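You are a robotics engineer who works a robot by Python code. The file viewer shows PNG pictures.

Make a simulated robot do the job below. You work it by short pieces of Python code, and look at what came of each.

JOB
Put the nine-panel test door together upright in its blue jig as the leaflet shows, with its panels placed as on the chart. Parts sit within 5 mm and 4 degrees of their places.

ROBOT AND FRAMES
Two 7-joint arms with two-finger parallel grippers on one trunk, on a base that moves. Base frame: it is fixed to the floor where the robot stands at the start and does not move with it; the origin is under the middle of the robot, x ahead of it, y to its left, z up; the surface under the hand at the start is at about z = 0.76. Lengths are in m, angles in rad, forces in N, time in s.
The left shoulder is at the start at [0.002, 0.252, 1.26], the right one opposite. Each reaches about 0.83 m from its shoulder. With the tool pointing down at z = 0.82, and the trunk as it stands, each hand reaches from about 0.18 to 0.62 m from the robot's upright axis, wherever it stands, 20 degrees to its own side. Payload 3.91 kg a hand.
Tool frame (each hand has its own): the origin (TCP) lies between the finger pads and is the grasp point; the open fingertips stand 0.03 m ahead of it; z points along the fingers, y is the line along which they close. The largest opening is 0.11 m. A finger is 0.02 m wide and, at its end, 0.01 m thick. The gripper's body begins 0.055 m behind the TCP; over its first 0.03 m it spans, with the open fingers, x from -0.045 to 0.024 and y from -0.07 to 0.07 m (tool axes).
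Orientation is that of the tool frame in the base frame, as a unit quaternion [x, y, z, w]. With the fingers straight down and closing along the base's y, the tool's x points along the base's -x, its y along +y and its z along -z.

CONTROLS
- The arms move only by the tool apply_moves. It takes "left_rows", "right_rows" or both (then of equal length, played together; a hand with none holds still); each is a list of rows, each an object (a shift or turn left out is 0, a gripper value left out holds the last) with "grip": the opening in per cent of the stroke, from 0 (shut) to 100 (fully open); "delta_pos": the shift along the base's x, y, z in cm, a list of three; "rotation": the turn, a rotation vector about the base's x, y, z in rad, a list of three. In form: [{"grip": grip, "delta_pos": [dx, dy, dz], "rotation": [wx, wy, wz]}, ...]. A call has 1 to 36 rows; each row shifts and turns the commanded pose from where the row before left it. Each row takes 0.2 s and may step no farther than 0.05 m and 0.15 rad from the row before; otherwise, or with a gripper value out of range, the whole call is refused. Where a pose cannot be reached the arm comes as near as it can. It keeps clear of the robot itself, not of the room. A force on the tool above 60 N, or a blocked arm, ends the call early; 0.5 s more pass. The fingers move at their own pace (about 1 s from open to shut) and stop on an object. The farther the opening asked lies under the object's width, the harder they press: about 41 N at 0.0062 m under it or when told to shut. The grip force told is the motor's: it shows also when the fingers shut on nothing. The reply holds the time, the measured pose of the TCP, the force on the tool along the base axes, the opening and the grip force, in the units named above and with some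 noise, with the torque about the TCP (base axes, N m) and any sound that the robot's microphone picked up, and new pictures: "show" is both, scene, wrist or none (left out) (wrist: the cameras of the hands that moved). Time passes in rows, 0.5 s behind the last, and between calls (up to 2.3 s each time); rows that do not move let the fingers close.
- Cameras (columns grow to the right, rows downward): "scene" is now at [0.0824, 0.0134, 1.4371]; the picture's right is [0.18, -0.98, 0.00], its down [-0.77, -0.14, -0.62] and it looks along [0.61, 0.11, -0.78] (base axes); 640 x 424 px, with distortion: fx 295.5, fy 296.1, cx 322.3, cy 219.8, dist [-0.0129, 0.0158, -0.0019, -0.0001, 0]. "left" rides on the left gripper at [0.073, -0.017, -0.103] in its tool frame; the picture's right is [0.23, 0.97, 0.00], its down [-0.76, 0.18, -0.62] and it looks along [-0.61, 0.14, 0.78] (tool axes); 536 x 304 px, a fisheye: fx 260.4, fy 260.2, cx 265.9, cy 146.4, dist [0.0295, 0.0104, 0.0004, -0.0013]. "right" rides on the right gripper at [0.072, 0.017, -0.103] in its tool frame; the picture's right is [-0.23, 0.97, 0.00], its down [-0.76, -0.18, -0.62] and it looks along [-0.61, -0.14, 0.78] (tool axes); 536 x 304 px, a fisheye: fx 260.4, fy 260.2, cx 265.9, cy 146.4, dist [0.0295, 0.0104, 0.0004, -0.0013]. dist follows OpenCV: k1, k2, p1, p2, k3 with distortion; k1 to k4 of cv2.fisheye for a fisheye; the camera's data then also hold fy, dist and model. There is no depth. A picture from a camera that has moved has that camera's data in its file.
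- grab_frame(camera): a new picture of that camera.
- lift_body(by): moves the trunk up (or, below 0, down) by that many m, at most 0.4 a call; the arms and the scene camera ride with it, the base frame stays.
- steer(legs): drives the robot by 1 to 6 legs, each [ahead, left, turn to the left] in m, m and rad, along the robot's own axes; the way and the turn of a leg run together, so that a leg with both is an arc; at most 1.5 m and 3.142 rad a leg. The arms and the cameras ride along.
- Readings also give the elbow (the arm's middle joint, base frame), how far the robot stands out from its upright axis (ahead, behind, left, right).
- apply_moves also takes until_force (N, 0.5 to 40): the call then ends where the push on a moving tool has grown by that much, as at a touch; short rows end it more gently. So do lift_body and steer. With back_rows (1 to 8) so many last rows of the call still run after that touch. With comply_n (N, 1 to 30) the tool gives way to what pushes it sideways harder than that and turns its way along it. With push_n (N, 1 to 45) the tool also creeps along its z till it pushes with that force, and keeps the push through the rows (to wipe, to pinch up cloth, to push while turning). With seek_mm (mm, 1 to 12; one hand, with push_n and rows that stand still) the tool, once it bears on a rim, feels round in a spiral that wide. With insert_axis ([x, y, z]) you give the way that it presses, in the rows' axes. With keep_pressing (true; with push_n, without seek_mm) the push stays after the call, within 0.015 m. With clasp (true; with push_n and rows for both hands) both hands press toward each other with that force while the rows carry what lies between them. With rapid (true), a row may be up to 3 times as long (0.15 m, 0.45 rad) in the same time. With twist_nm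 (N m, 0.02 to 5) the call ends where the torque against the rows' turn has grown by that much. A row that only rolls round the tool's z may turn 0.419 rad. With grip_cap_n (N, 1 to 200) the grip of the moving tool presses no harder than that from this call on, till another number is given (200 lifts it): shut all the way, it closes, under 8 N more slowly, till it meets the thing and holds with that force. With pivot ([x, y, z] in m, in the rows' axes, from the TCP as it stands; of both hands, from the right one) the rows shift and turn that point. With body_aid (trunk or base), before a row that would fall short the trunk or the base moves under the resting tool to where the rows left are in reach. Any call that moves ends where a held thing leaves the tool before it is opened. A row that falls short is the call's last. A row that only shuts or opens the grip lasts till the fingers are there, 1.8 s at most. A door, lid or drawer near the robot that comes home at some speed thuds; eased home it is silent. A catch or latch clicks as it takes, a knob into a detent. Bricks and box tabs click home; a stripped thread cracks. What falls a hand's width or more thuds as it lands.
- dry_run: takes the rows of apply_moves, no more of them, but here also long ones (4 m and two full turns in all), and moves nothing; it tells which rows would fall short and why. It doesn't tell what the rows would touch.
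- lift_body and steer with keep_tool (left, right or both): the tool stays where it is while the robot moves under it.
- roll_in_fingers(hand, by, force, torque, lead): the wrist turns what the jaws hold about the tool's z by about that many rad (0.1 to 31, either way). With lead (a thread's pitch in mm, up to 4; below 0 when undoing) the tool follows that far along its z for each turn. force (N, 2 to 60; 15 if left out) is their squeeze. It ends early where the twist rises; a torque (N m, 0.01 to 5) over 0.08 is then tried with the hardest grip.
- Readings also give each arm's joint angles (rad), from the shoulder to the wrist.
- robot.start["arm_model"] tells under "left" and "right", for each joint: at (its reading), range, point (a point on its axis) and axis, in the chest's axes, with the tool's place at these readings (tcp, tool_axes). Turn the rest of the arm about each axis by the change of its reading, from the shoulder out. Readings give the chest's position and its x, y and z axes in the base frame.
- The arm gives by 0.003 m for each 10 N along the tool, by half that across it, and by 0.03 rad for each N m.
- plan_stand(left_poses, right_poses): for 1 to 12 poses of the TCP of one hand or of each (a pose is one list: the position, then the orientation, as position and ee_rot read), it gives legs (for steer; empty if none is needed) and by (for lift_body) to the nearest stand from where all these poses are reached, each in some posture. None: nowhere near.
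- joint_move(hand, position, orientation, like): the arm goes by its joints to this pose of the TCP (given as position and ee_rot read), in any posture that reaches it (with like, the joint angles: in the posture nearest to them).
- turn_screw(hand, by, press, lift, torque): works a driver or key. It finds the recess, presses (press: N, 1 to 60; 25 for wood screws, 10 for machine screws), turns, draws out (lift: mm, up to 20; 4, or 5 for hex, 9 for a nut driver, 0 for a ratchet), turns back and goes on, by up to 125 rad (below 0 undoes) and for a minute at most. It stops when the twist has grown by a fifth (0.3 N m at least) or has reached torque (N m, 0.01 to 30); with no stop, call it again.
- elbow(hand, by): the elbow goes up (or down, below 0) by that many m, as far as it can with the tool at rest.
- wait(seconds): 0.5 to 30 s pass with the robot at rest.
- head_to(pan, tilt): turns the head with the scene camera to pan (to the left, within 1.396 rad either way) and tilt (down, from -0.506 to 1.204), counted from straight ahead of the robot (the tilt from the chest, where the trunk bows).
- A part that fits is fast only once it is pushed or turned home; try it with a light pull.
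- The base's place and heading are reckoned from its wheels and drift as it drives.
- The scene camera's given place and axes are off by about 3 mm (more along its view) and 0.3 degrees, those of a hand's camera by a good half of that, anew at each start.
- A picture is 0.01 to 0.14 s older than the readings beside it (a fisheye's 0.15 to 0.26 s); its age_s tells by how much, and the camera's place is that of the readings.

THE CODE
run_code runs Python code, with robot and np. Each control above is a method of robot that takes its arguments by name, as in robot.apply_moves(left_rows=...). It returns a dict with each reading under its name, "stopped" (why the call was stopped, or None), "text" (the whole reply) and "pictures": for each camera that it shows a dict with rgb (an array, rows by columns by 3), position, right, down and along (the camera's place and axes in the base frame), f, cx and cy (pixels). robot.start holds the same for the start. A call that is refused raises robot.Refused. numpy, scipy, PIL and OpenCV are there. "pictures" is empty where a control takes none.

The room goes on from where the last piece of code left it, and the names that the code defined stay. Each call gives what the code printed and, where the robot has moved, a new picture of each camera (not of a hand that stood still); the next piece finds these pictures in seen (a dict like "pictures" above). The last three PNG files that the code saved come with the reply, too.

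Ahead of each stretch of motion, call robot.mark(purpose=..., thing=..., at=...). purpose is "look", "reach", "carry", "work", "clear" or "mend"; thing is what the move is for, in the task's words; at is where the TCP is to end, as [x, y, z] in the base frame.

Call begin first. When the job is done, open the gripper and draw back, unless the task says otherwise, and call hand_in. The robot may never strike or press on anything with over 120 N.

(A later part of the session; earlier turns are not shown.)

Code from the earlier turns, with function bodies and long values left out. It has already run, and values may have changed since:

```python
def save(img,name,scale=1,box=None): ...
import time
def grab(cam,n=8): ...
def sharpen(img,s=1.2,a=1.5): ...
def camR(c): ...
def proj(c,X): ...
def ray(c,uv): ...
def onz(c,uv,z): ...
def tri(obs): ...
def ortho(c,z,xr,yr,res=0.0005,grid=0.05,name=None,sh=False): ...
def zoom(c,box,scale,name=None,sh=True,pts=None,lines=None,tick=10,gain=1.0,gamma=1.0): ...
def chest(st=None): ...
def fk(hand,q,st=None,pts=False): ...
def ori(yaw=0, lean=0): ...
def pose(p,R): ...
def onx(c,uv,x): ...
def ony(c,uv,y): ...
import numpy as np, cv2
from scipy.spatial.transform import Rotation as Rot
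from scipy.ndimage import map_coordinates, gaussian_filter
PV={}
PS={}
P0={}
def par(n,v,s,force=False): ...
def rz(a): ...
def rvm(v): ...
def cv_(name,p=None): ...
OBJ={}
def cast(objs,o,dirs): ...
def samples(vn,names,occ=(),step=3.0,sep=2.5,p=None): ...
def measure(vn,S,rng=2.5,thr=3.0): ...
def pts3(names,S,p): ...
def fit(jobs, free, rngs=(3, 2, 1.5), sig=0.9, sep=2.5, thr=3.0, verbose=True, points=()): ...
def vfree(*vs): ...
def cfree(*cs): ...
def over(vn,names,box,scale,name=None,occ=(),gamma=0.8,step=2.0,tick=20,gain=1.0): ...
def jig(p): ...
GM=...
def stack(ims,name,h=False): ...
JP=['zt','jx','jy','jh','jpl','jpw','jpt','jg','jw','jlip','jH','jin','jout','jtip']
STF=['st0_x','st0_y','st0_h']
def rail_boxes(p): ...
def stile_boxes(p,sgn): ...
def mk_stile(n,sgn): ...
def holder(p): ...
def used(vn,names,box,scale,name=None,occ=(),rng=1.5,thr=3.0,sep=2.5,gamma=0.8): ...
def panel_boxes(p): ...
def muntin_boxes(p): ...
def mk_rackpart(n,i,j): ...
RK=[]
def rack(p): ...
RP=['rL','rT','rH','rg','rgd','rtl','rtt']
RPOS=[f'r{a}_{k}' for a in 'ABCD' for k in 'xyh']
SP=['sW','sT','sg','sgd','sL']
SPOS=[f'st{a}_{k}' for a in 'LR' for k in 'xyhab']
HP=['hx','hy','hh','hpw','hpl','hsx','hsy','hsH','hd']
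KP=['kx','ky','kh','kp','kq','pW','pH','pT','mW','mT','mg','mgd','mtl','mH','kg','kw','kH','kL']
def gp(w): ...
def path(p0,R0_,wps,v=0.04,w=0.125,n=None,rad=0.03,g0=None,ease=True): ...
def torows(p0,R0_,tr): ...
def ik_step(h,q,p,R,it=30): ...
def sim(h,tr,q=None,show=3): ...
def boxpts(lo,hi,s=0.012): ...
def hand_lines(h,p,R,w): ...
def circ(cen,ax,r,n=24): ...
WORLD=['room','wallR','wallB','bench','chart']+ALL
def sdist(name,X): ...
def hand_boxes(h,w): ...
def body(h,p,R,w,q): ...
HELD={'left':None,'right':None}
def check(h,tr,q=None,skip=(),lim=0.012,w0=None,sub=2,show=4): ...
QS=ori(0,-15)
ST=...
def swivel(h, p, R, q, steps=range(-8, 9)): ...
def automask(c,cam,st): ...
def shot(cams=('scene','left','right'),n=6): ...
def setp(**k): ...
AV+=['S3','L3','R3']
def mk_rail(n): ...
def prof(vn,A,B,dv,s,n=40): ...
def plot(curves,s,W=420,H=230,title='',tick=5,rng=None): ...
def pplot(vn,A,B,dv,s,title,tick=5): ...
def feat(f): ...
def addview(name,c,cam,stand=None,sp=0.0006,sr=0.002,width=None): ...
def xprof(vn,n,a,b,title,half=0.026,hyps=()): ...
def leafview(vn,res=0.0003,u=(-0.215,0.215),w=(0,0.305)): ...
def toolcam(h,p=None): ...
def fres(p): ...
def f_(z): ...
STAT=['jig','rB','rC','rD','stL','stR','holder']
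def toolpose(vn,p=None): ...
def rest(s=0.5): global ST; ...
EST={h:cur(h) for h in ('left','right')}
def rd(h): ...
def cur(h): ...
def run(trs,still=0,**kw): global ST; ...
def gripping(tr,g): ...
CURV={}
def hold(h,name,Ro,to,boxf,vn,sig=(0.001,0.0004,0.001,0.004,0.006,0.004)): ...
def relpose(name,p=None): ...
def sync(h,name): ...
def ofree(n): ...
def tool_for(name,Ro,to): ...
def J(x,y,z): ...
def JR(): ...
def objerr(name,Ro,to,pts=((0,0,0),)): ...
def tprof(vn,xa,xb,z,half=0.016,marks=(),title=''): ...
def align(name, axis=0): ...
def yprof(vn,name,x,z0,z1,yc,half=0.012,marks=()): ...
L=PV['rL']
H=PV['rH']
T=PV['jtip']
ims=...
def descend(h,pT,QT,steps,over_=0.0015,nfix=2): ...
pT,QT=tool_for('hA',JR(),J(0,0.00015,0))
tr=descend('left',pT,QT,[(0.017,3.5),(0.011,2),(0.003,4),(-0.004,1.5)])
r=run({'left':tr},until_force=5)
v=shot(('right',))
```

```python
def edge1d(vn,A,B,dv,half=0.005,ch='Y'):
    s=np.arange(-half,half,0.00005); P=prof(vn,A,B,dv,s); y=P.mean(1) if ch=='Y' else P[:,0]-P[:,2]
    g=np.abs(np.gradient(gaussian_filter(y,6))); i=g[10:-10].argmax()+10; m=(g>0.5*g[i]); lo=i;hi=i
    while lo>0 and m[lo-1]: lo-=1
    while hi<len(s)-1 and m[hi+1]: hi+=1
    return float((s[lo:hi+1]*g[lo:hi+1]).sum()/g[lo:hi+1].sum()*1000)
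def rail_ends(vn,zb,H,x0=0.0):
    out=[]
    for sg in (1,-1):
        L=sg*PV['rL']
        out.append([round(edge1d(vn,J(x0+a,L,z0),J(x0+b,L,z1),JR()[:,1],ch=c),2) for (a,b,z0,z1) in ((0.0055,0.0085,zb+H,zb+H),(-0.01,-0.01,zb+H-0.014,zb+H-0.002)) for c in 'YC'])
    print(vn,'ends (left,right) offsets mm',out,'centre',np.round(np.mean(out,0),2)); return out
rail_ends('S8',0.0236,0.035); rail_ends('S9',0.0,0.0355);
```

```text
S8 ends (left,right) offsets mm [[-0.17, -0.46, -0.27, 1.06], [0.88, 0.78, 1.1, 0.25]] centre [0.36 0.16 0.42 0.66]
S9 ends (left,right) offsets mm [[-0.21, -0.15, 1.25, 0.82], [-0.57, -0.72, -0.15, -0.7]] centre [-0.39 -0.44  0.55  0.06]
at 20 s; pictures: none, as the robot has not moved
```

```python
def place(name,boxf,x,y,z,sig=(0.0004,0.0006,0.0006,0.003,0.005,0.003),rv=(0,0,0)):
    for k,v,s in zip(('x','y','z','a','b','h'),(x,y,z,*rv),sig): par(f'{name}_{k}',v,s,True)
    def f(p):
        R=rz(p['jh']); t=np.array([p['jx'],p['jy'],p['zt']+p['jpt']])
        return R@rvm([p[name+'_a'],p[name+'_b'],p[name+'_h']]),t+R@np.array([p[name+'_x'],p[name+'_y'],p[name+'_z']]),boxf(p)
    OBJ[name]=f
    if name not in WORLD: WORLD.append(name)
def dfree(n): return [f'{n}_{k}' for k in 'xyzabh']
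place('d_r0',rail_boxes,0,0,0,sig=(0.0004,0.0006,0.0001,0.0001,0.0001,0.002)); HELD['left']=None
EST['left']=toolpose('L9'); EST['right']=toolpose('R10')
p0,Q0=cur('left')
trL=[(p0,Q0,gp(0.036))]+path(p0,Q0,[(p0+[0,0,0.06],Q0),([0.41,0.23,0.97],ori(45),gp(0.05)),([0.385,0.275,1.01],ori(-10),gp(0.056))],g0=gp(0.036),rad=0.04,w=0.14)
check('left',trL)
R,t,_=OBJ['stR'](PV); top=R@[0,0,PV['sL']]+t; print(top)
QSR=ori(-0.4,-15); GR=top+[-0.0028,0,-0.008]
p0,Q0=cur('right')
trR=path(p0,Q0,[(GR,QSR,gp(0.052))],g0=gp(0.06),v=0.012); check('right',trR,lim=0.01)
trR=[(p0,Q0,gp(0.06))]*(len(trL)-len(trR))+trR
robot.mark(purpose='reach',thing='right stile (left hand lets go of the bottom rail)',at=list(GR))
run({'left':trL,'right':trR},still=1); v=shot()
```

```text
3 tcp [0.44  0.171 0.879] q [ 1.71  0.33 -1.47  1.79 -1.85  1.64 -0.23] elb [0.369 0.47  1.057] err 0.0000
7 tcp [0.418 0.215 0.948] q [ 1.82  0.47 -1.4   1.99 -1.69  1.71 -0.72] elb [0.363 0.516 1.098] err 0.0000
11 tcp [0.4   0.248 0.986] q [ 1.88  0.58 -1.35  2.1  -1.59  1.75 -1.25] elb [0.351 0.547 1.12 ] err 0.0000
15 tcp [0.386 0.273 1.008] q [ 1.91  0.65 -1.31  2.17 -1.52  1.78 -1.76] elb [0.339 0.57  1.132] err 0.0000
16 tcp [0.385 0.275 1.01 ] q [ 1.92  0.66 -1.3   2.18 -1.51  1.79 -1.8 ] elb [0.337 0.572 1.132] err 0.0000
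left 17 rows; near: {'finger-jig': '6@0', 'finger-d_r0': '8@0'} maxerr 0.0000
[ 0.6705 -0.0099  1.0825]
3 tcp [ 0.652 -0.01   1.104] q [ 2.4   0.35 -1.84  1.15  1.77 -1.42  0.77] elb [ 0.361 -0.201  1.265] err 0.0000
7 tcp [ 0.668 -0.01   1.074] q [ 2.34  0.32 -1.85  1.09  1.75 -1.37  0.75] elb [ 0.37  -0.192  1.249] err 0.0000
right 8 rows; near: {'finger-stR': '8@7'} maxerr 0.0000
t 24.7 stopped: None {}
left p [0.3849 0.2759 1.011 ] dp mm [-0.1  0.9  1. ] dr mrad [-0.2 -2.   0.3] F [-0.2, 1.5, -0.5] T [0.01, -0.03, 0.0] w 0.0554 0.1 q [1.944, 0.668, -1.328, 2.185, -1.501, 1.766, -1.803] elb [0.3364, 0.5766, 1.1411]
right p [ 0.6684 -0.0084  1.0738] dp mm [ 0.7  1.5 -0.7] dr mrad [-1.2  0.9  0.8] F [0.5, -0.1, 0.1] T [-0.01, -0.03, -0.01] w 0.0529 0.1 q [2.337, 0.328, -1.836, 1.096, 1.735, -1.382, 0.752] elb [0.3742, -0.1934, 1.2461]
['S11', 'L11', 'R11']
at 25 s; pictures: scene, right, left
```

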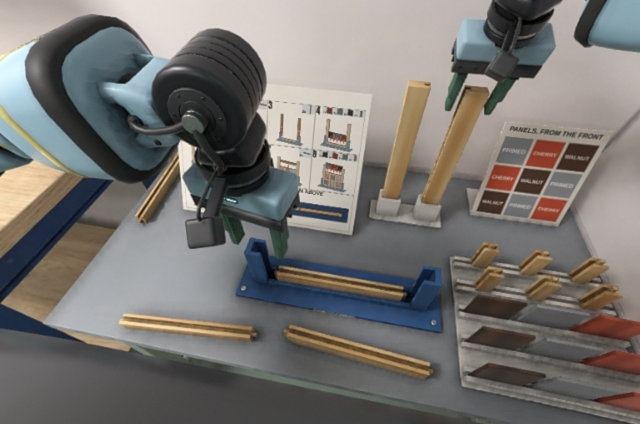

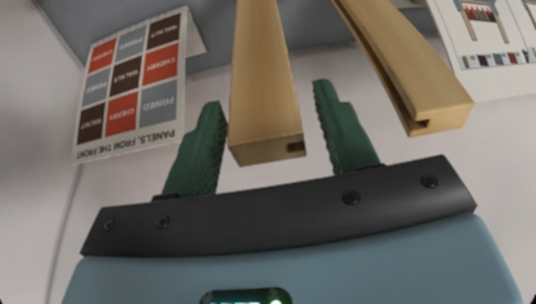

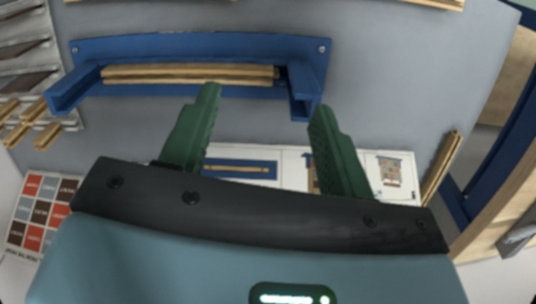

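```python
BASE=['jig','rB','rC','rD','stL','stR','holder']
JOBS={v:(BASE+['rA','rack']+RK,('leaf',)) for v in AV}
JOBS['S11']=JOBS['L11']=JOBS['R11']=(BASE+['d_r0','rack']+RK,('leaf',))
JOBS['L6']=(['rA2','rD'],()); JOBS['S6']=(BASE+['rA2','rack']+RK,('leaf',)); JOBS['R10']=(['stL','stR'],()); JOBS['L8']=(['jig','rC'],('hA8',))
CURV['left']='L8'; _o=OBJ['hA'](PV); OBJ['hA8']=lambda p,_o=_o:_o
def jobs(vs): return [(v,*JOBS[v]) for v in vs]
fit(jobs(['S11','L11','R11']),vfree('S11','L11','R11'),rngs=(3,2))
GV=['S0','L0','R0','R1','L1','S2','L2','R2','L3','R3','S6','L6','L8','R10','S11','L11','R11']
setp(rH=0.035,rB_dH=-0.011,rD_dH=-0.011,zt=0.761)
ALLP=JP+RP+RPOS+['rB_dH','rD_dH','rA2_x','rA2_y','rA2_h']+SP+SPOS+HP+KP+['kz','fx','fy','fz']+dfree('d_r0')
t=time.time()
fit(jobs(GV),ALLP+cfree('scene','left','right')+vfree(*GV)+STF,rngs=(2,1.5),sep=2.0,extra=fres); print(time.time()-t)
for v in GV[-7:]: print(v,np.round([PV[k]*1000 for k in vfree(v)],1))
stack([over('L11',['jig','d_r0'],(35,20,345,130),4.4),over('R11',['stL','stR'],(210,60,490,180),4.8)],'a.png');
```

```text
S11:2020/0.15 L11:800/0.30 R11:323/0.42

S0:985/0.11 L0:518/0.17 R0:1433/0.16 R1:1289/0.14 L1:638/0.18 S2:1945/0.16 L2:788/0.14 R2:1624/0.18 L3:441/0.17 R3:216/0.20 S6:2516/0.13 L6:419/0.28 L8:451/0.17 R10:223/0.20 S11:2412/0.14 L11:897/0.15 R11:323/0.23
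zt=760.7(1.0); jx=442.6(0.3); jy=166.3(0.3); jh=-9.3(1.1); jpl=199.9(0.3); jpw=49.7(0.1); jpt=8.4(0.3); jg=10.6(0.1); jw=17.7(0.1); jlip=13.3(0.2); jH=110.1(0.3); jin=159.0(0.3); jout=169.5(0.3); jtip=140.6(0.3); rL=121.7(0.3); rT=10.0(0.0); rH=34.3(0.2); rg=3.7(0.0); rgd=10.2(0.6); rtl=8.3(0.5); rtt=3.2(0.3); rA_x=552.9(0.5); rA_y=489.5(0.7); rA_h=-8.7(1.5); rB_x=654.3(1.8); rB_y=659.0(1.0); rB_h=-1519.7(4.1); rC_x=326.9(0.4); rC_y=119.3(0.4); rC_h=-83.6(1.2); rD_x=314.7(0.4); rD_y=427.8(0.8); rD_h=75.9(1.3); rB_dH=-11.0(0.4); rD_dH=-10.2(0.3); rA2_x=507.2(0.4); rA2_y=511.0(1.7); rA2_h=-7.4(2.2); sW=17.7(0.1); sT=9.7(0.1); sg=3.5(0.1); sgd=9.0(0.3); sL=315.8(0.6); stL_x=671.6(0.8); stL_y=79.4(0.5); stL_h=-2.8(5.8); stL_a=0.6(1.3); stL_b=-2.0(2.1); stR_x=669.0(0.8); stR_y=-9.7(0.5); stR_h=-5.2(6.2); stR_a=2.5(1.5); stR_b=3.6(2.1); hx=669.8(0.7); hy=34.7(0.5); hh=-6.9(4.8); hpw=30.1(0.5); hpl=85.0(0.4); hsx=17.3(0.4); hsy=23.6(0.3); hsH=67.1(0.6); hd=44.7(0.3); kx=433.7(0.6); ky=-208.3(0.6); kh=-8.8(1.1); kp=55.0(0.1); kq=95.0(0.2); pW=38.9(0.1); pH=79.6(0.4); pT=2.6(0.0); mW=12.3(0.1); mT=10.1(0.1); mg=3.6(0.1); mgd=9.2(1.5); mtl=7.7(0.5); mH=85.0(0.5); kg=3.3(0.1); kw=11.1(0.1); kH=13.7(0.3); kL=142.3(0.3); kz=5.9(0.6); fx=9.4(0.2); fy=1.4(0.2); fz=30.6(0.8); d_r0_x=1.2(0.2); d_r0_y=-0.0(0.4); d_r0_z=0.0(0.1); d_r0_a=0.0(0.1); d_r0_b=0.0(0.1); d_r0_h=-0.8(1.2); scene_t0=0.8(0.7); scene_t1=0.9(0.8); scene_t2=-2.8(0.9); scene_r0=-0.1(1.4); scene_r1=2.6(1.4); scene_r2=1.4(1.3); left_t0=-0.4(0.2); left_t1=-0.7(0.5); left_t2=-4.2(0.8); left_r0=0.4(1.1); left_r1=0.4(1.1); left_r2=2.3(1.1); right_t0=-1.0(0.2); right_t1=-1.1(0.6); right_t2=-1.1(0.8); right_r0=-1.1(1.3); right_r1=-1.1(1.3); right_r2=-3.0(1.1); st0_x=-0.1(0.7); st0_y=-1.3(0.8); st0_h=1.5(1.3)
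81.98021817207336
S6 [ 0.   0.  -0.   0.1 -0.1  0. ]
L6 [-0.2 -0.3  0.3 -0.7  1.3 -0.7]
L8 [-0.   1.1 -0.6 -3.5  1.   0.3]
R10 [-0.2  0.3  0.2 -1.1 -0.  -0.4]
S11 [-0.1  0.  -0.1  0.1 -0.1 -0.1]
L11 [ 0.4 -0.  -0.5  0.4 -0.9  1.2]
R11 [ 0.7 -0.2  0.1 -0.4  1.8  1.7]
at 25 s; pictures: a.png
```

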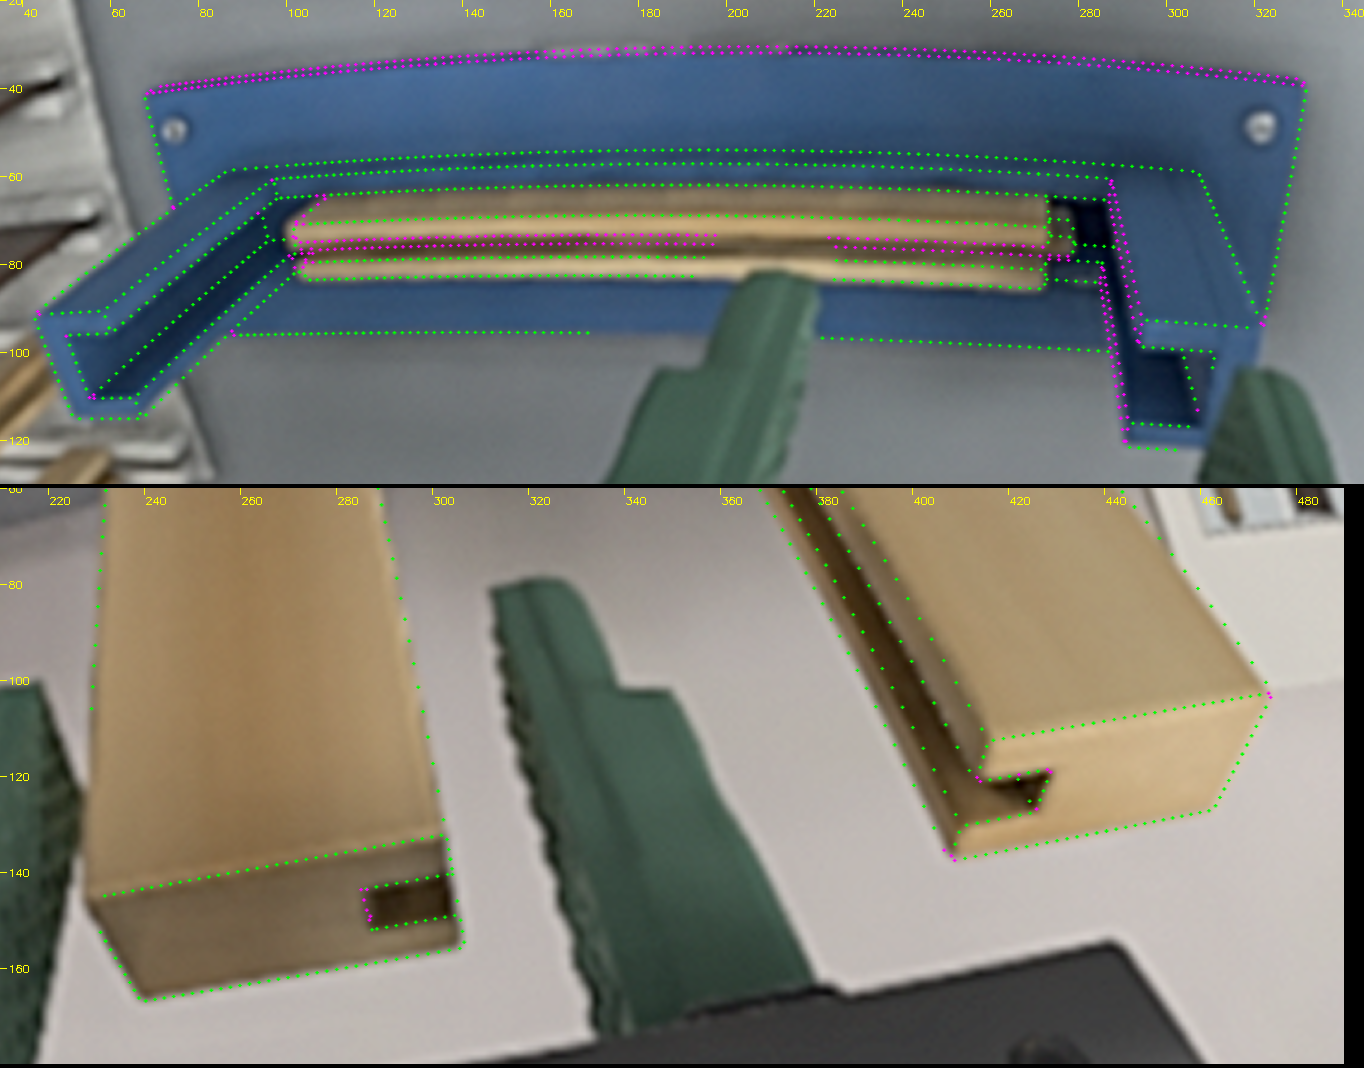

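```python
p,R=toolpose('R11'); Ro,to,_=OBJ['stR'](PV); print(R.inv().apply(Ro@[0,0,PV['sL']]+to-p)*1000)
EST['right']=(p,R); EST['left']=toolpose('L11')
hold('right','hSR',Ro,to,lambda p:stile_boxes(p,1),'R11',sig=(0.001,0.0004,0.001,0.004,0.008,0.004)); align('hSR',1); PS['hSR_r1']=0.008; sync('right','hSR'); WORLD.remove('stR')
robot.mark(purpose='reach',thing='right stile',at=list(p))
run({'right':[(p,R,0)]})
p0,Q0=cur('right')
tr=[(p0+[0,0,z],Q0,None) for z in np.linspace(0.005,0.07,14)]
check('right',tr,lim=0.005,skip=('holder',),show=7)
robot.mark(purpose='carry',thing='right stile into the right post of the jig',at=[0.44,0.025,1.077])
run({'right':tr},until_force=8);
```

```text
[-4.4633 -0.7679 -6.9027]
t 25.7 stopped: None {'left_mean force': [0.01, -0.02, -0.22], 'right_mean force': [-0.18, -0.12, -0.15]}
right p [ 0.6685 -0.0085  1.0738] dp mm [ 0.9  1.2 -0.9] dr mrad [ 0.5 -1.  -3.4] F [0.8, -0.2, -0.4] T [0.01, 0.0, -0.01] w 0.0357 40.7 q [2.337, 0.328, -1.836, 1.096, 1.735, -1.382, 0.752] elb [0.3742, -0.1934, 1.2461]
6 tcp [ 0.668 -0.009  1.109] q [ 2.38  0.31 -1.81  1.04  1.76 -1.44  0.71] elb [ 0.368 -0.186  1.261] err 0.0000
13 tcp [ 0.668 -0.009  1.144] q [ 2.42  0.28 -1.8   0.97  1.79 -1.5   0.67] elb [ 0.365 -0.176  1.275] err 0.0000
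right 14 rows; near: {} maxerr 0.0000
t 28.9 stopped: None {}
right p [ 0.6682 -0.0101  1.1445] dp mm [ 0.4 -0.8  0.1] dr mrad [ 0.3 -0.7 -2.4] F [-0.8, -0.5, -1.0] T [-0.04, 0.05, 0.01] w 0.0357 41.0 q [2.405, 0.279, -1.785, 0.967, 1.777, -1.504, 0.674] elb [0.3644, -0.1784, 1.2763]
at 29 s; pictures: scene, right
```

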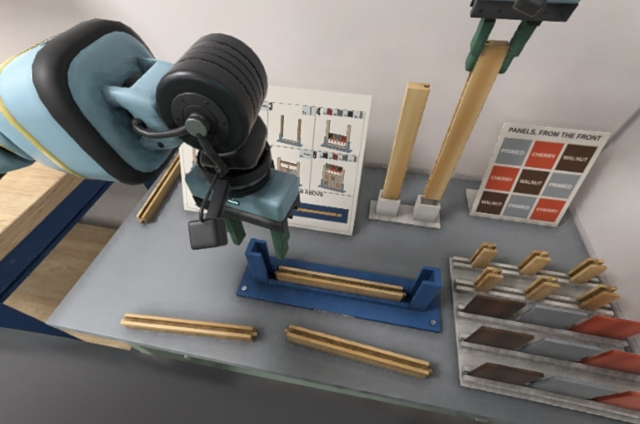

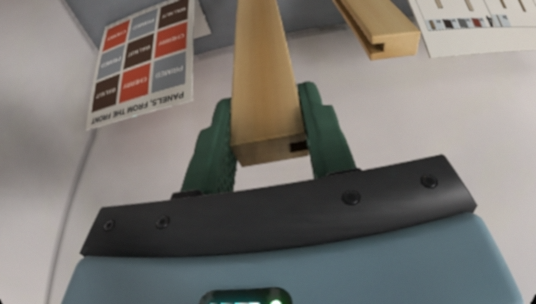

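```python
setp(sW=0.018,sT=0.010,rL=0.122,rH=0.0357,sL=0.316,rB_dH=-0.0115,rD_dH=-0.0115,d_r0_x=0.0003); P0['d_r0_x']=0; sync('right','hSR')
pT,QT=tool_for('hSR',JR(),J(0,-0.1406,0)); print(pT,(QT*QSR.inv()).as_rotvec())
p0,Q0=cur('right')
tr=path(p0,Q0,[(p0+[-0.004,0,0.035],Q0),([0.56,0.01,pT[2]+0.165],QT),(pT+[0,0,0.165],QT),(pT+[0,0,0.122],QT)],rad=[0.02,0.06,0.025],v=0.028)
check('right',tr,lim=0.015)
run({'right':tr},still=2); v=shot(); CURV['right']=v[2]
```

```text
[0.4387 0.0257 1.077 ] [-0.     -0.0016 -0.0023]
3 tcp [ 0.624 -0.002  1.203] q [ 2.52  0.33 -1.75  1.1   1.82 -1.6   0.77] elb [ 0.345 -0.192  1.31 ] err 0.0000
7 tcp [0.53  0.014 1.24 ] q [ 2.66  0.45 -1.69  1.47  1.91 -1.66  1.02] elb [ 0.311 -0.23   1.341] err 0.0000
11 tcp [0.439 0.026 1.227] q [ 2.73  0.54 -1.65  1.82  1.99 -1.63  1.29] elb [ 0.287 -0.259  1.352] err 0.0000
13 tcp [0.439 0.026 1.199] q [ 2.7   0.56 -1.67  1.89  1.95 -1.58  1.32] elb [ 0.292 -0.264  1.342] err 0.0000
right 14 rows; near: {'held-holder': '13@0', 'held-jig': '12@13'} maxerr 0.0000
t 32.2 stopped: None {'left_mean force': [-0.01, -0.27, -0.36], 'right_mean force': [0.24, -0.03, -1.48]}
right p [0.4389 0.0263 1.1984] dp mm [ 0.2  0.6 -0.6] dr mrad [-2.4 -5.4 -3.1] F [0.6, -0.2, -0.3] T [0.03, 0.03, 0.05] w 0.0357 40.7 q [2.676, 0.557, -1.637, 1.887, 1.934, -1.611, 1.339] elb [0.2953, -0.2621, 1.3348]
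['S12', 'L12', 'R12']
at 32 s; pictures: scene, right
```

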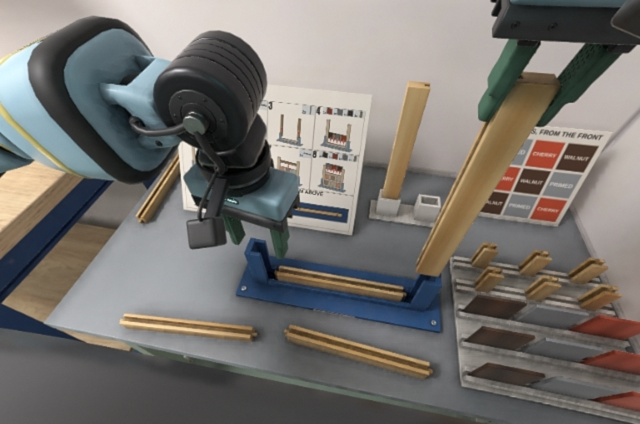

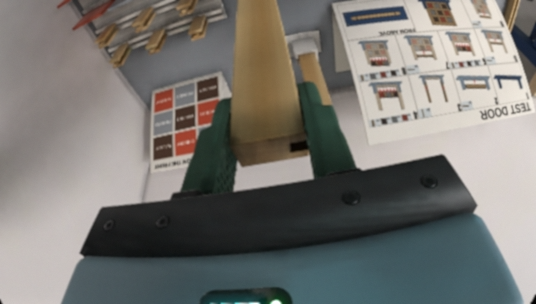

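```python
ST2=['jig','rB','rC','rD','stL','holder','d_r0','rack']+RK
fit([(k,ST2,('leaf','hSR')) for k in v],vfree(*v),rngs=(3,2))
fit([(k,ST2+['hSR'],('leaf',)) for k in v],vfree(*v)+ofree('hSR'),rngs=(3,2,1.5),sep=2.0)
for k in v: print(k,np.round([PV[a]*1000 for a in vfree(k)],1))
objerr('hSR',JR(),J(0,-0.1406,0),[(0,0,0),(0,0,0.316)])
stack([over('L12',['jig','hSR','d_r0'],(0,70,110,170),6.5,step=1.5),over('S12',['jig','hSR','d_r0'],(395,230,465,310),8,step=1.5)],'a.png',h=True);
```

```text
S12:1905/0.16 L12:724/0.16 R12:169/0.23

S12:2486/0.18 L12:939/0.17 R12:387/0.27
hSR_t0=-0.4(0.4); hSR_t1=0.0(0.1); hSR_t2=1.0(0.4); hSR_r0=-0.1(1.5); hSR_r1=-1.5(1.8); hSR_r2=-0.3(1.9)
S12 [-0.  -0.1 -0.1 -0.  -0.2  0.1]
L12 [ 0.4 -0.2 -0.2 -0.1 -0.1 -0.1]
R12 [-0.9  0.5  0.1 -2.8  1.5  0.5]
hSR rot err mrad [-3.3 -3.1 -0.8] pos err mm [array([  2.19,  -1.81, 121.88]), array([  1.21,  -0.78, 121.88])]
at 32 s; pictures: a.png
```

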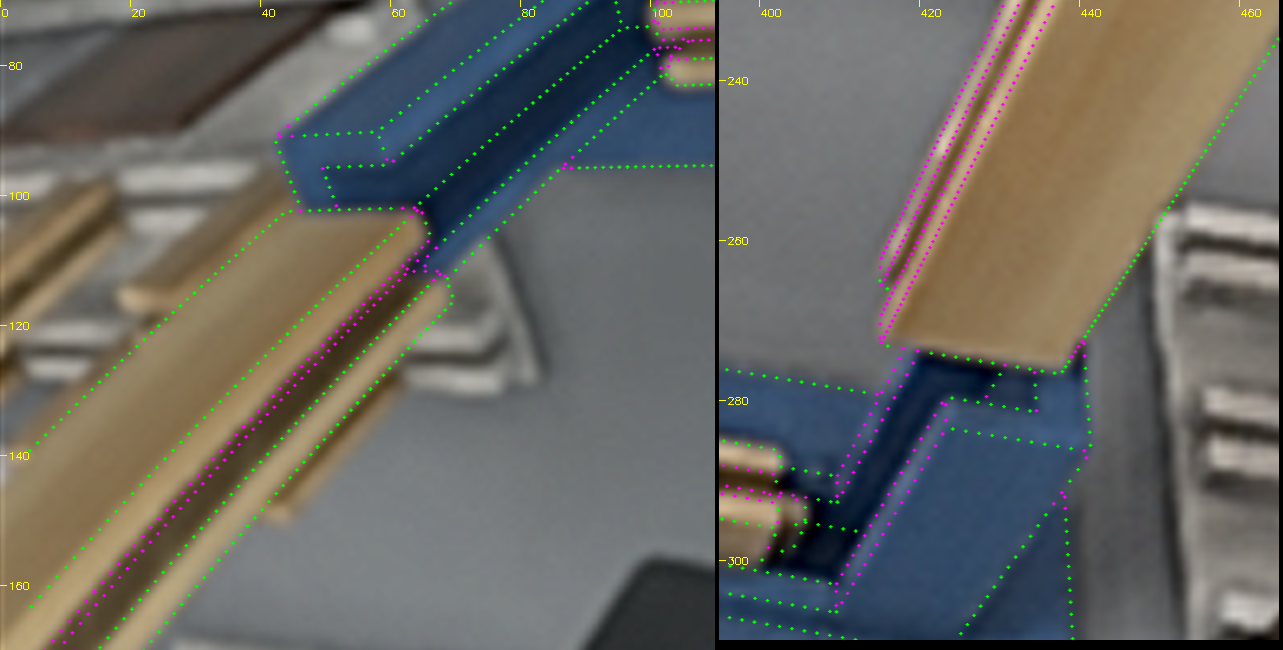

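```python
EST['right']=toolpose('R12')
pT,QT=tool_for('hSR',JR()@rvm([-0.002,0,0]),J(0,-0.1398,0.113))
tr=descend('right',pT,QT,[(0,3)],nfix=2)
run({'right':tr},still=2); v=shot(); CURV['right']=v[2]
fit([(k,ST2,('leaf','hSR')) for k in v],vfree(*v),rngs=(3,2),verbose=False)
fit([(k,ST2+['hSR'],('leaf',)) for k in v],vfree(*v)+ofree('hSR'),rngs=(3,2,1.5),sep=2.0)
objerr('hSR',JR(),J(0,-0.1406,0),[(0,0,0),(0,0,0.316)])
stack([over(v[1],['jig','hSR','d_r0'],(25,80,85,135),11,step=1.5),over(v[0],['jig','hSR','d_r0'],(405,255,450,295),14,step=1.5)],'a.png',h=True);
```

```text
t 33.3 stopped: None {'left_mean force': [-0.25, 0.0, 0.17], 'right_mean force': [-0.12, 0.23, -1.13]}
right p [0.4374 0.028  1.1898] dp mm [-0.7  0.9 -1. ] dr mrad [-0.4 -6.9 -2.8] F [0.4, -0.1, -1.2] T [0.01, 0.02, 0.01] w 0.0357 40.9 q [2.663, 0.557, -1.642, 1.909, 1.922, -1.597, 1.358] elb [0.2998, -0.2641, 1.3329]
['S13', 'L13', 'R13']
S13:2462/0.18 L13:945/0.17 R13:411/0.23
hSR_t0=-0.8(0.3); hSR_t1=0.1(0.1); hSR_t2=1.3(0.4); hSR_r0=-0.0(1.5); hSR_r1=-0.2(1.8); hSR_r2=-0.3(1.9)
hSR rot err mrad [-2.2 -3.5 -1.6] pos err mm [array([  0.82,   0.57, 112.92]), array([ -0.29,   1.27, 112.92])]
at 33 s; pictures: scene, right, a.png
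```

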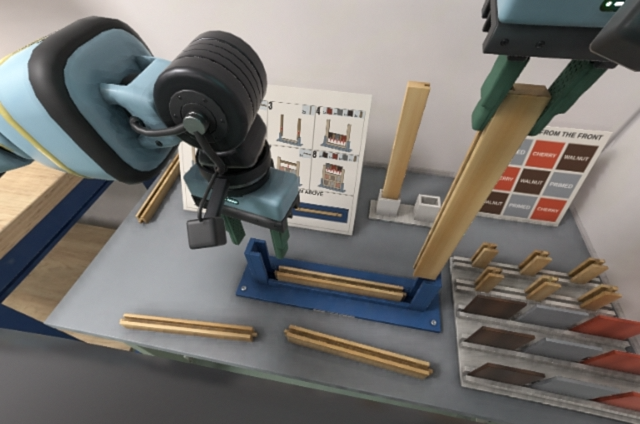

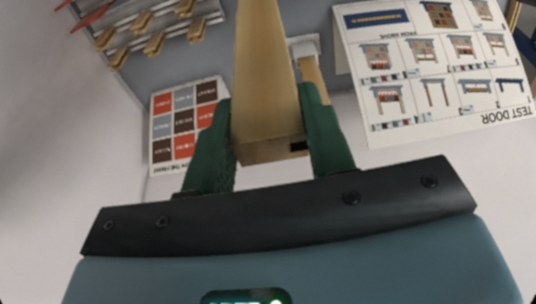

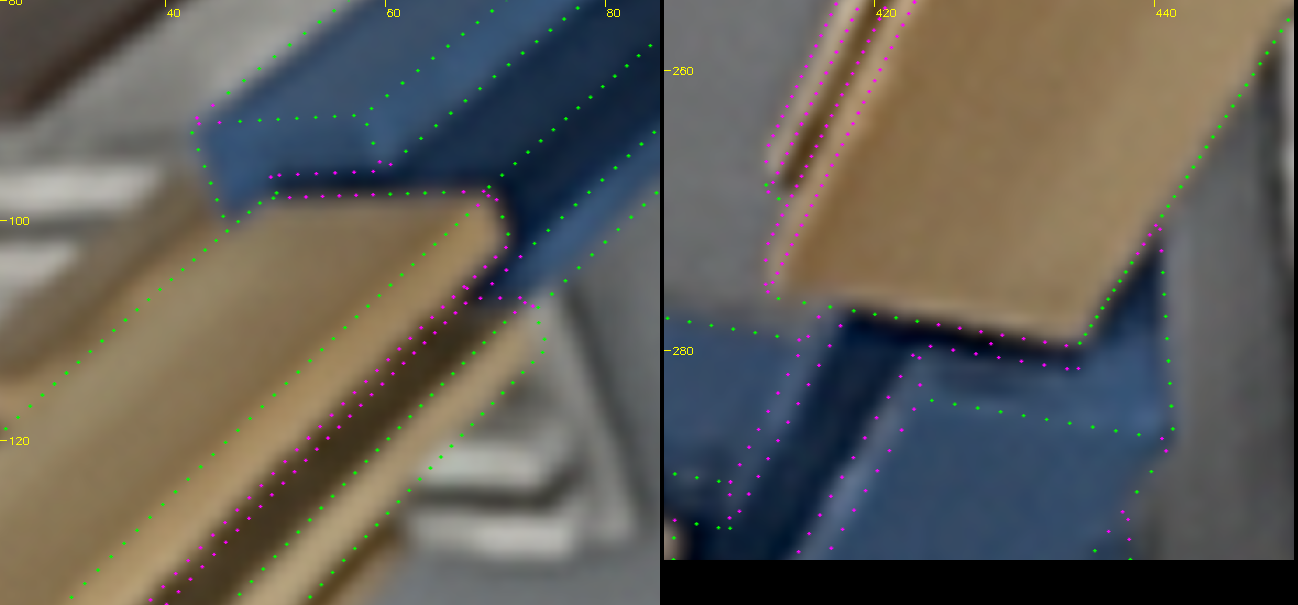

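```python
def stile_down(h,name,sg,xfix=0.0):
    p0,Q0=cur(h); R,t,_=OBJ[name](PV); Rj=JR(); e=Rj.T@(t-J(0,sg*0.1406,0)); z=e[2]
    zs=[z-0.0008,z-0.002,z-0.0035,z-0.005]; zs+=list(np.linspace(zs[-1],0.005,int(np.ceil((zs[-1]-0.005)/0.005))+1)[1:])+[0.003,0.001,-0.001,-0.003,-0.0045]
    tr=[]
    for zz in zs:
        s=np.clip((z-0.008-zz)/0.05,0,1); dy=(1-s)*(-sg*0.0008)+s*(sg*0.0005)-e[1]
        tr.append((p0+Rj@[-e[0]+s*xfix,dy,zz-z],Q0,None))
    return tr
EST['right']=toolpose('R13'); tr=stile_down('right','hSR',-1,0.0004); print(len(tr),tr[-1][0])
r=run({'right':tr},until_force=6); v=shot(); CURV['right']=v[2]
fit([(k,ST2,('leaf','hSR')) for k in v],vfree(*v),rngs=(3,2),verbose=False)
fit([(k,ST2+['hSR'],('leaf',)) for k in v],vfree(*v)+ofree('hSR'),rngs=(3,2,1.5),sep=2.0)
objerr('hSR',JR(),J(0,-0.1406,0),[(0,0,0),(0,0,0.316)])
```

```text
30 [0.437  0.0258 1.0735]
t 39.8 stopped: stopped in row 30 (right hand): the force on the tool changed by as much as was asked; the commanded pose now lies on the row's line, as far along as the tool got {'stopped in row 30 (right hand)': "the force on the tool changed by as much as was asked; the commanded pose now lies on the row's line, as far along as the tool got"}
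right p [0.4368 0.0272 1.0781] dp mm [-0.2  1.4  4.6] dr mrad [ 1.8  3.8 -0.9] F [1.1, 0.1, 1.3] T [0.1, -0.21, 0.0] w 0.0357 41.0 q [2.51, 0.583, -1.772, 2.093, 1.709, -1.419, 1.492] elb [0.3217, -0.2735, 1.2861]
['S14', 'L14', 'R14']
S14:2278/0.17 L14:895/0.17 R14:735/0.18
hSR_t0=-0.8(0.3); hSR_t1=0.1(0.1); hSR_t2=1.1(0.4); hSR_r0=-0.3(1.9); hSR_r1=2.0(2.1); hSR_r2=0.1(1.9)
hSR rot err mrad [-1.6  2.4 -0.3] pos err mm [array([-1.5 ,  1.29,  1.96]), array([-0.73,  1.8 ,  1.96])]
at 40 s; pictures: scene, right
```

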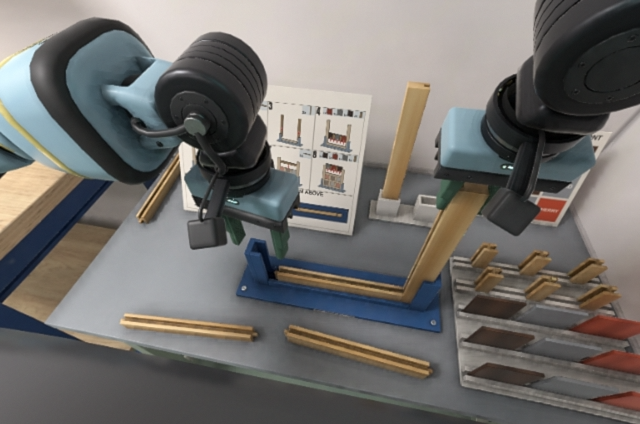

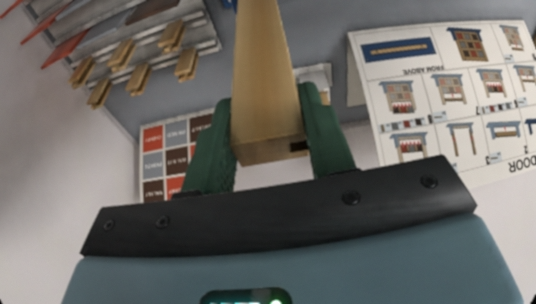

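```python
for k in v: print(k,np.round([PV[a]*1000 for a in vfree(k)],1))
stack([over(v[1],['jig','hSR','d_r0'],(30,50,130,135),7,step=1.5),over(v[0],['jig','hSR','d_r0'],(390,255,450,315),10,step=1.5)],'a.png',h=True)
stack([zoom(cv_(v[1]),(30,50,130,135),7,gamma=0.7),zoom(cv_(v[0]),(390,255,450,315),10,gamma=0.7)],'b.png',h=True);
```

```text
S14 [ 0.4  0.1 -0.2  0.2 -0.7  0.3]
L14 [ 0.4 -0.3 -0.3  0.3  0.   0.1]
R14 [ 0.2  0.4 -0.2 -1.9  1.2  0.7]
at 40 s; pictures: a.png, b.png
```

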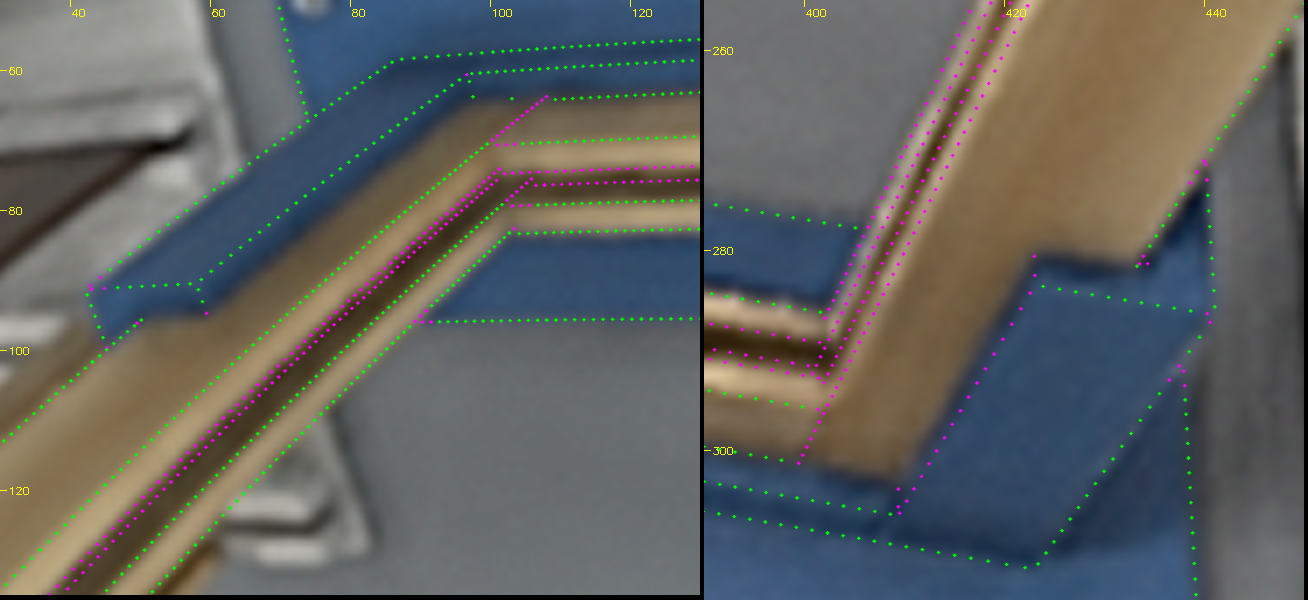

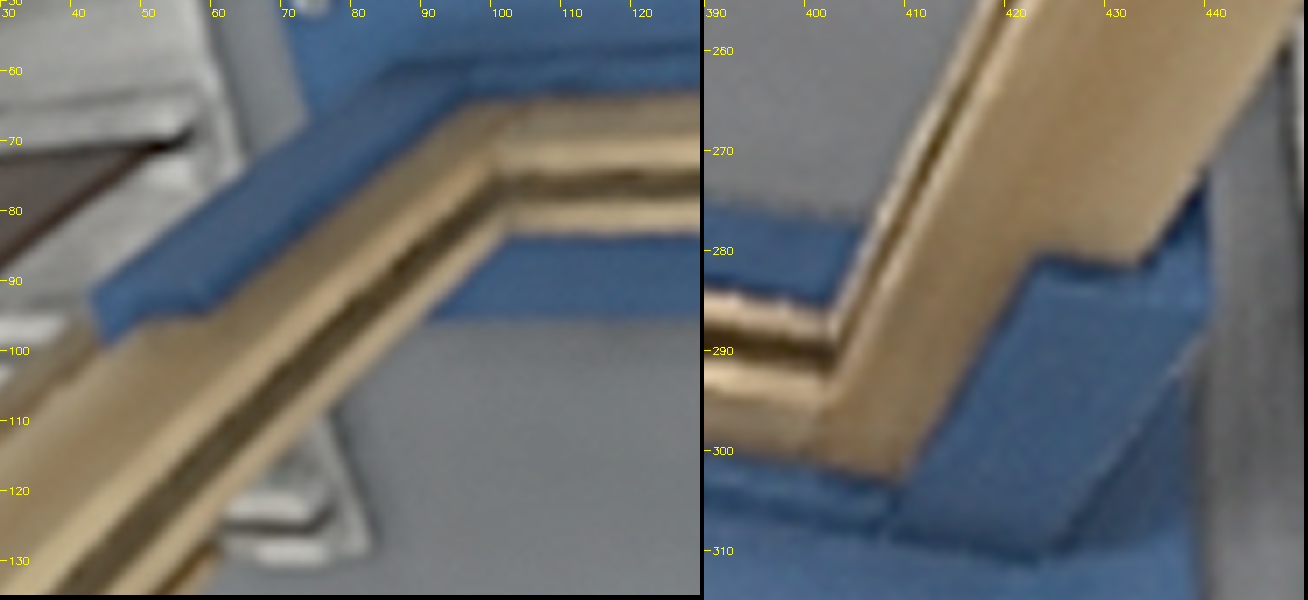

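```python
p0,Q0=cur('right')
tr=[(p0+np.array(d)/1000,Q0,None) for d in ([0.3,-0.6,1.0],[0.7,-1.6,1.0],[0.7,-1.8,0.4],[0.7,-1.8,0.0])]
robot.mark(purpose='work',thing='right stile home in its post',at=list(tr[-1][0]))
r=run({'right':tr},still=2); v=shot(); CURV['right']=v[2]
fit([(k,ST2,('leaf','hSR')) for k in v],vfree(*v),rngs=(3,2),verbose=False)
fit([(k,ST2+['hSR'],('leaf',)) for k in v],vfree(*v)+ofree('hSR'),rngs=(3,2,1.5),sep=2.0)
objerr('hSR',JR(),J(0,-0.1406,0),[(0,0,0),(0,0,0.316)])
stack([zoom(cv_(v[1]),(30,50,130,135),5,gamma=0.7),zoom(cv_(v[0]),(390,255,450,315),7,gamma=0.7)],'b.png',h=True);
```

```text
t 41.1 stopped: None {'left_mean force': [-0.07, -0.47, 0.34], 'right_mean force': [0.48, 1.22, -0.31]}
right p [0.4367 0.0256 1.0778] dp mm [-0.8  0.2 -0.3] dr mrad [3.7 2.  2.5] F [1.1, 0.7, -0.6] T [0.2, -0.12, 0.04] w 0.0357 41.3 q [2.508, 0.59, -1.77, 2.093, 1.71, -1.417, 1.487] elb [0.3215, -0.2728, 1.289]
['S15', 'L15', 'R15']
S15:2273/0.17 L15:896/0.17 R15:728/0.18
hSR_t0=-0.7(0.3); hSR_t1=0.1(0.1); hSR_t2=1.1(0.4); hSR_r0=-0.4(1.9); hSR_r1=1.9(2.1); hSR_r2=-0.0(1.9)
hSR rot err mrad [ 2.8  4.3 -0. ] pos err mm [array([-1.69,  1.4 ,  2.23]), array([-0.33,  0.51,  2.23])]
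at 41 s; pictures: scene, b.png
```

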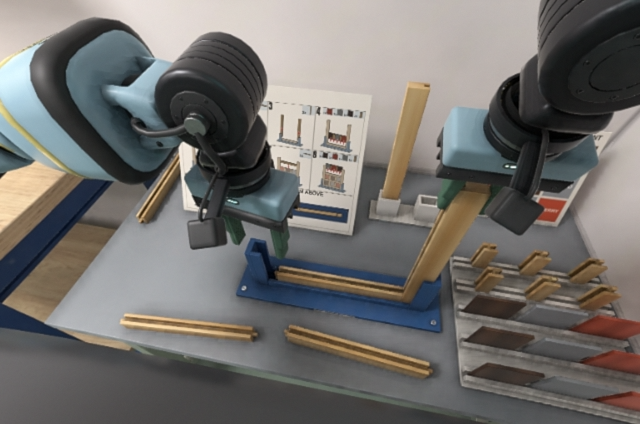

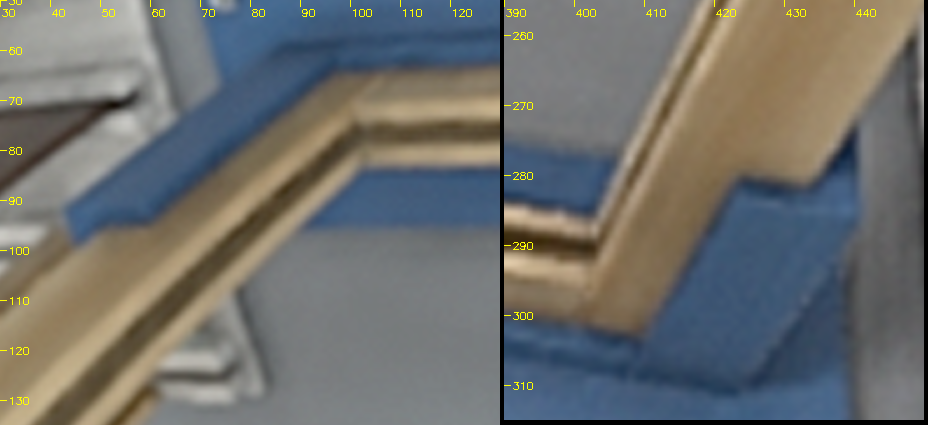

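```python
def simcam(h,p,R):
    c=toolcam(h); Rm=R.as_matrix(); c['position']=p+Rm@c['position']
    for k in ('right','down','along'): c[k]=Rm@c[k]
    return c
def visible(h,p,R,w,X):
    c=simcam(h,np.array(p),R); st={**ST,h+'_position':p,h+'_ee_rot':R.as_quat(),h+'_gripper_width':w}
    M=np.zeros((304,536),np.uint8)
    for poly in automask(c,h,st)[:4 if h=='left' else None]+GM[h]: cv2.fillPoly(M,[np.array(poly,np.int32)],1)
    uv=proj(c,X); return [(tuple(np.round(u).astype(int)),bool(0<=u[0]<536 and 0<=u[1]<304 and not M[int(u[1]),int(u[0])])) for u in uv],np.round(np.array(X[0])-c['position'],3)
X=[J(0,0.14,0.11),J(0,0.14,0.16),J(0,0.12,0.036)]
for p,yaw,lean in [([0.35,-0.05,1.0],45,0),([0.35,-0.05,1.05],30,0),([0.34,-0.02,1.08],40,0),([0.34,-0.03,1.05],70,-20),([0.34,0.0,1.02],20,0),([0.34,-0.04,1.0],60,-10),([0.35,-0.04,1.0],90,-10)]:
    a,b=visible('right',p,ori(yaw,lean),0.022,X); print(p,yaw,lean,[(int(u[0]),int(u[1]),k) for u,k in a],b)
```

```text
[0.35, -0.05, 1.0] 45 0 [(415, 221, False), (425, 246, False), (395, 186, False)] [ 0.158  0.397 -0.224]
[0.35, -0.05, 1.05] 30 0 [(448, 169, False), (462, 190, False), (423, 140, True)] [ 0.166  0.379 -0.274]
[0.34, -0.02, 1.08] 40 0 [(400, 177, False), (410, 198, False), (381, 148, True)] [ 0.171  0.361 -0.304]
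[0.34, -0.03, 1.05] 70 -20 [(307, 158, False), (311, 181, False), (297, 123, False)] [ 0.155  0.429 -0.243]
[0.34, 0.0, 1.02] 20 0 [(461, 157, False), (477, 180, True), (430, 127, True)] [ 0.179  0.316 -0.244]
[0.34, -0.04, 1.0] 60 -10 [(351, 209, False), (357, 233, False), (338, 172, False)] [ 0.163  0.416 -0.21 ]
[0.35, -0.04, 1.0] 90 -10 [(257, 222, False), (257, 247, False), (254, 184, False)] [ 0.11   0.437 -0.21 ]
at 41 s; pictures: none, as the robot has not moved
```

```python
def visible(h,p,R,w,X):
    c=simcam(h,np.array(p),R); M=np.zeros((304,536),np.uint8); Rm=R.as_matrix()
    for Rb,tb,bs in hand_boxes(h,w)[:4]:
        cv2.fillPoly(M,[cv2.convexHull(proj(c,(boxpts(*bs[0],0.01)@Rb.T+tb)@Rm.T+p).astype(np.int32))[:,0]],1)
    cv2.fillPoly(M,[np.array(GM[h][0],np.int32)],1)
    uv=proj(c,X); return [(int(u[0]),int(u[1]),bool(0<=u[0]<536 and 0<=u[1]<304 and not M[int(u[1]),int(u[0])])) for u in uv],np.round(np.array(X[0])-c['position'],3)
for p,yaw,lean in [([0.40,-0.07,1.08],10,0),([0.40,-0.07,1.08],18,0),([0.385,-0.06,1.05],15,0),([0.37,-0.04,1.05],15,0)]:
    print(p,yaw,lean,*visible('right',p,ori(yaw,lean),0.022,X))
Ro,to,_=OBJ['hSR'](PV); place('d_sR',lambda p:stile_boxes(p,1),-0.0004,-0.1403,0,sig=(0.0004,0.0005,0.0003,0.002,0.002,0.01)); HELD['right']=None
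EST['right']=toolpose('R15'); EST['left']=toolpose('L15')
p0,Q0=cur('right')
trR=[(p0,Q0,gp(0.056))]+path(p0,Q0,[(p0+[-0.016,0,0.058],Q0,gp(0.056)),([0.39,-0.05,1.125],ori(8,-5),gp(0.035)),([0.385,-0.065,1.06],ori(15,0),gp(0.024))],g0=gp(0.056),rad=0.025,v=0.025)
check('right',trR)
R,t,_=OBJ['stL'](PV); top=R@[0,0,PV['sL']]+t; print(top)
QSL=ori(-0.4,-32); GL=top+[-0.011*np.sin(np.radians(32)),0,-0.009]
p0,Q0=cur('left'); ax=QSL.apply([0,0,1])
trL=path(p0,Q0,[([0.46,0.23,1.12],ori(-5,-15),gp(0.056)),([0.58,0.09,1.17],QSL,gp(0.056)),(GL-0.055*ax,QSL,gp(0.056))],g0=gp(0.056),rad=[0.06,0.04],v=0.03)
check('left',trL,lim=0.02);
```

```text
[0.4, -0.07, 1.08] 10 0 [(504, 75, True), (525, 91, True), (469, 56, True)] [ 0.119  0.373 -0.304]
[0.4, -0.07, 1.08] 18 0 [(489, 103, True), (508, 120, True), (458, 81, True)] [ 0.119  0.383 -0.304]
[0.385, -0.06, 1.05] 15 0 [(499, 110, True), (519, 128, True), (465, 86, True)] [ 0.134  0.37  -0.274]
[0.37, -0.04, 1.05] 15 0 [(487, 117, True), (506, 136, True), (454, 92, True)] [ 0.149  0.35  -0.274]
3 tcp [0.424 0.025 1.125] q [ 2.59  0.6  -1.71  2.08  1.82 -1.49  1.46] elb [ 0.308 -0.277  1.309] err 0.0000
7 tcp [ 0.393 -0.043  1.122] q [ 2.57  0.82 -1.68  2.15  1.96 -1.58  1.19] elb [ 0.274 -0.336  1.284] err 0.0000
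11 tcp [ 0.385 -0.065  1.06 ] q [ 2.45  0.89 -1.75  2.21  1.89 -1.54  1.03] elb [ 0.274 -0.353  1.249] err 0.0000
right 12 rows; near: {'finger-d_sR': '9@3', 'fore-wallR': '-48@11', 'upper-wallR': '-24@11'} maxerr 0.0000
[0.6709 0.0792 1.0827]
3 tcp [0.433 0.246 1.08 ] q [ 2.07  0.56 -1.28  2.04 -1.54  1.81 -1.79] elb [0.355 0.542 1.182] err 0.0000
7 tcp [0.5   0.183 1.137] q [ 2.19  0.34 -1.3   1.76 -1.7   1.79 -1.82] elb [0.375 0.475 1.22 ] err 0.0000
11 tcp [0.573 0.102 1.163] q [ 2.26  0.07 -1.37  1.37 -1.89  1.67 -1.9 ] elb [0.381 0.385 1.241] err 0.0000
15 tcp [0.636 0.079 1.12 ] q [ 2.19 -0.06 -1.43  1.06 -1.97  1.52 -2.04] elb [0.383 0.341 1.218] err 0.0000
left 16 rows; near: {'finger-stL': '18@15'} maxerr 0.0000
at 41 s; pictures: none, as the robot has not moved
```

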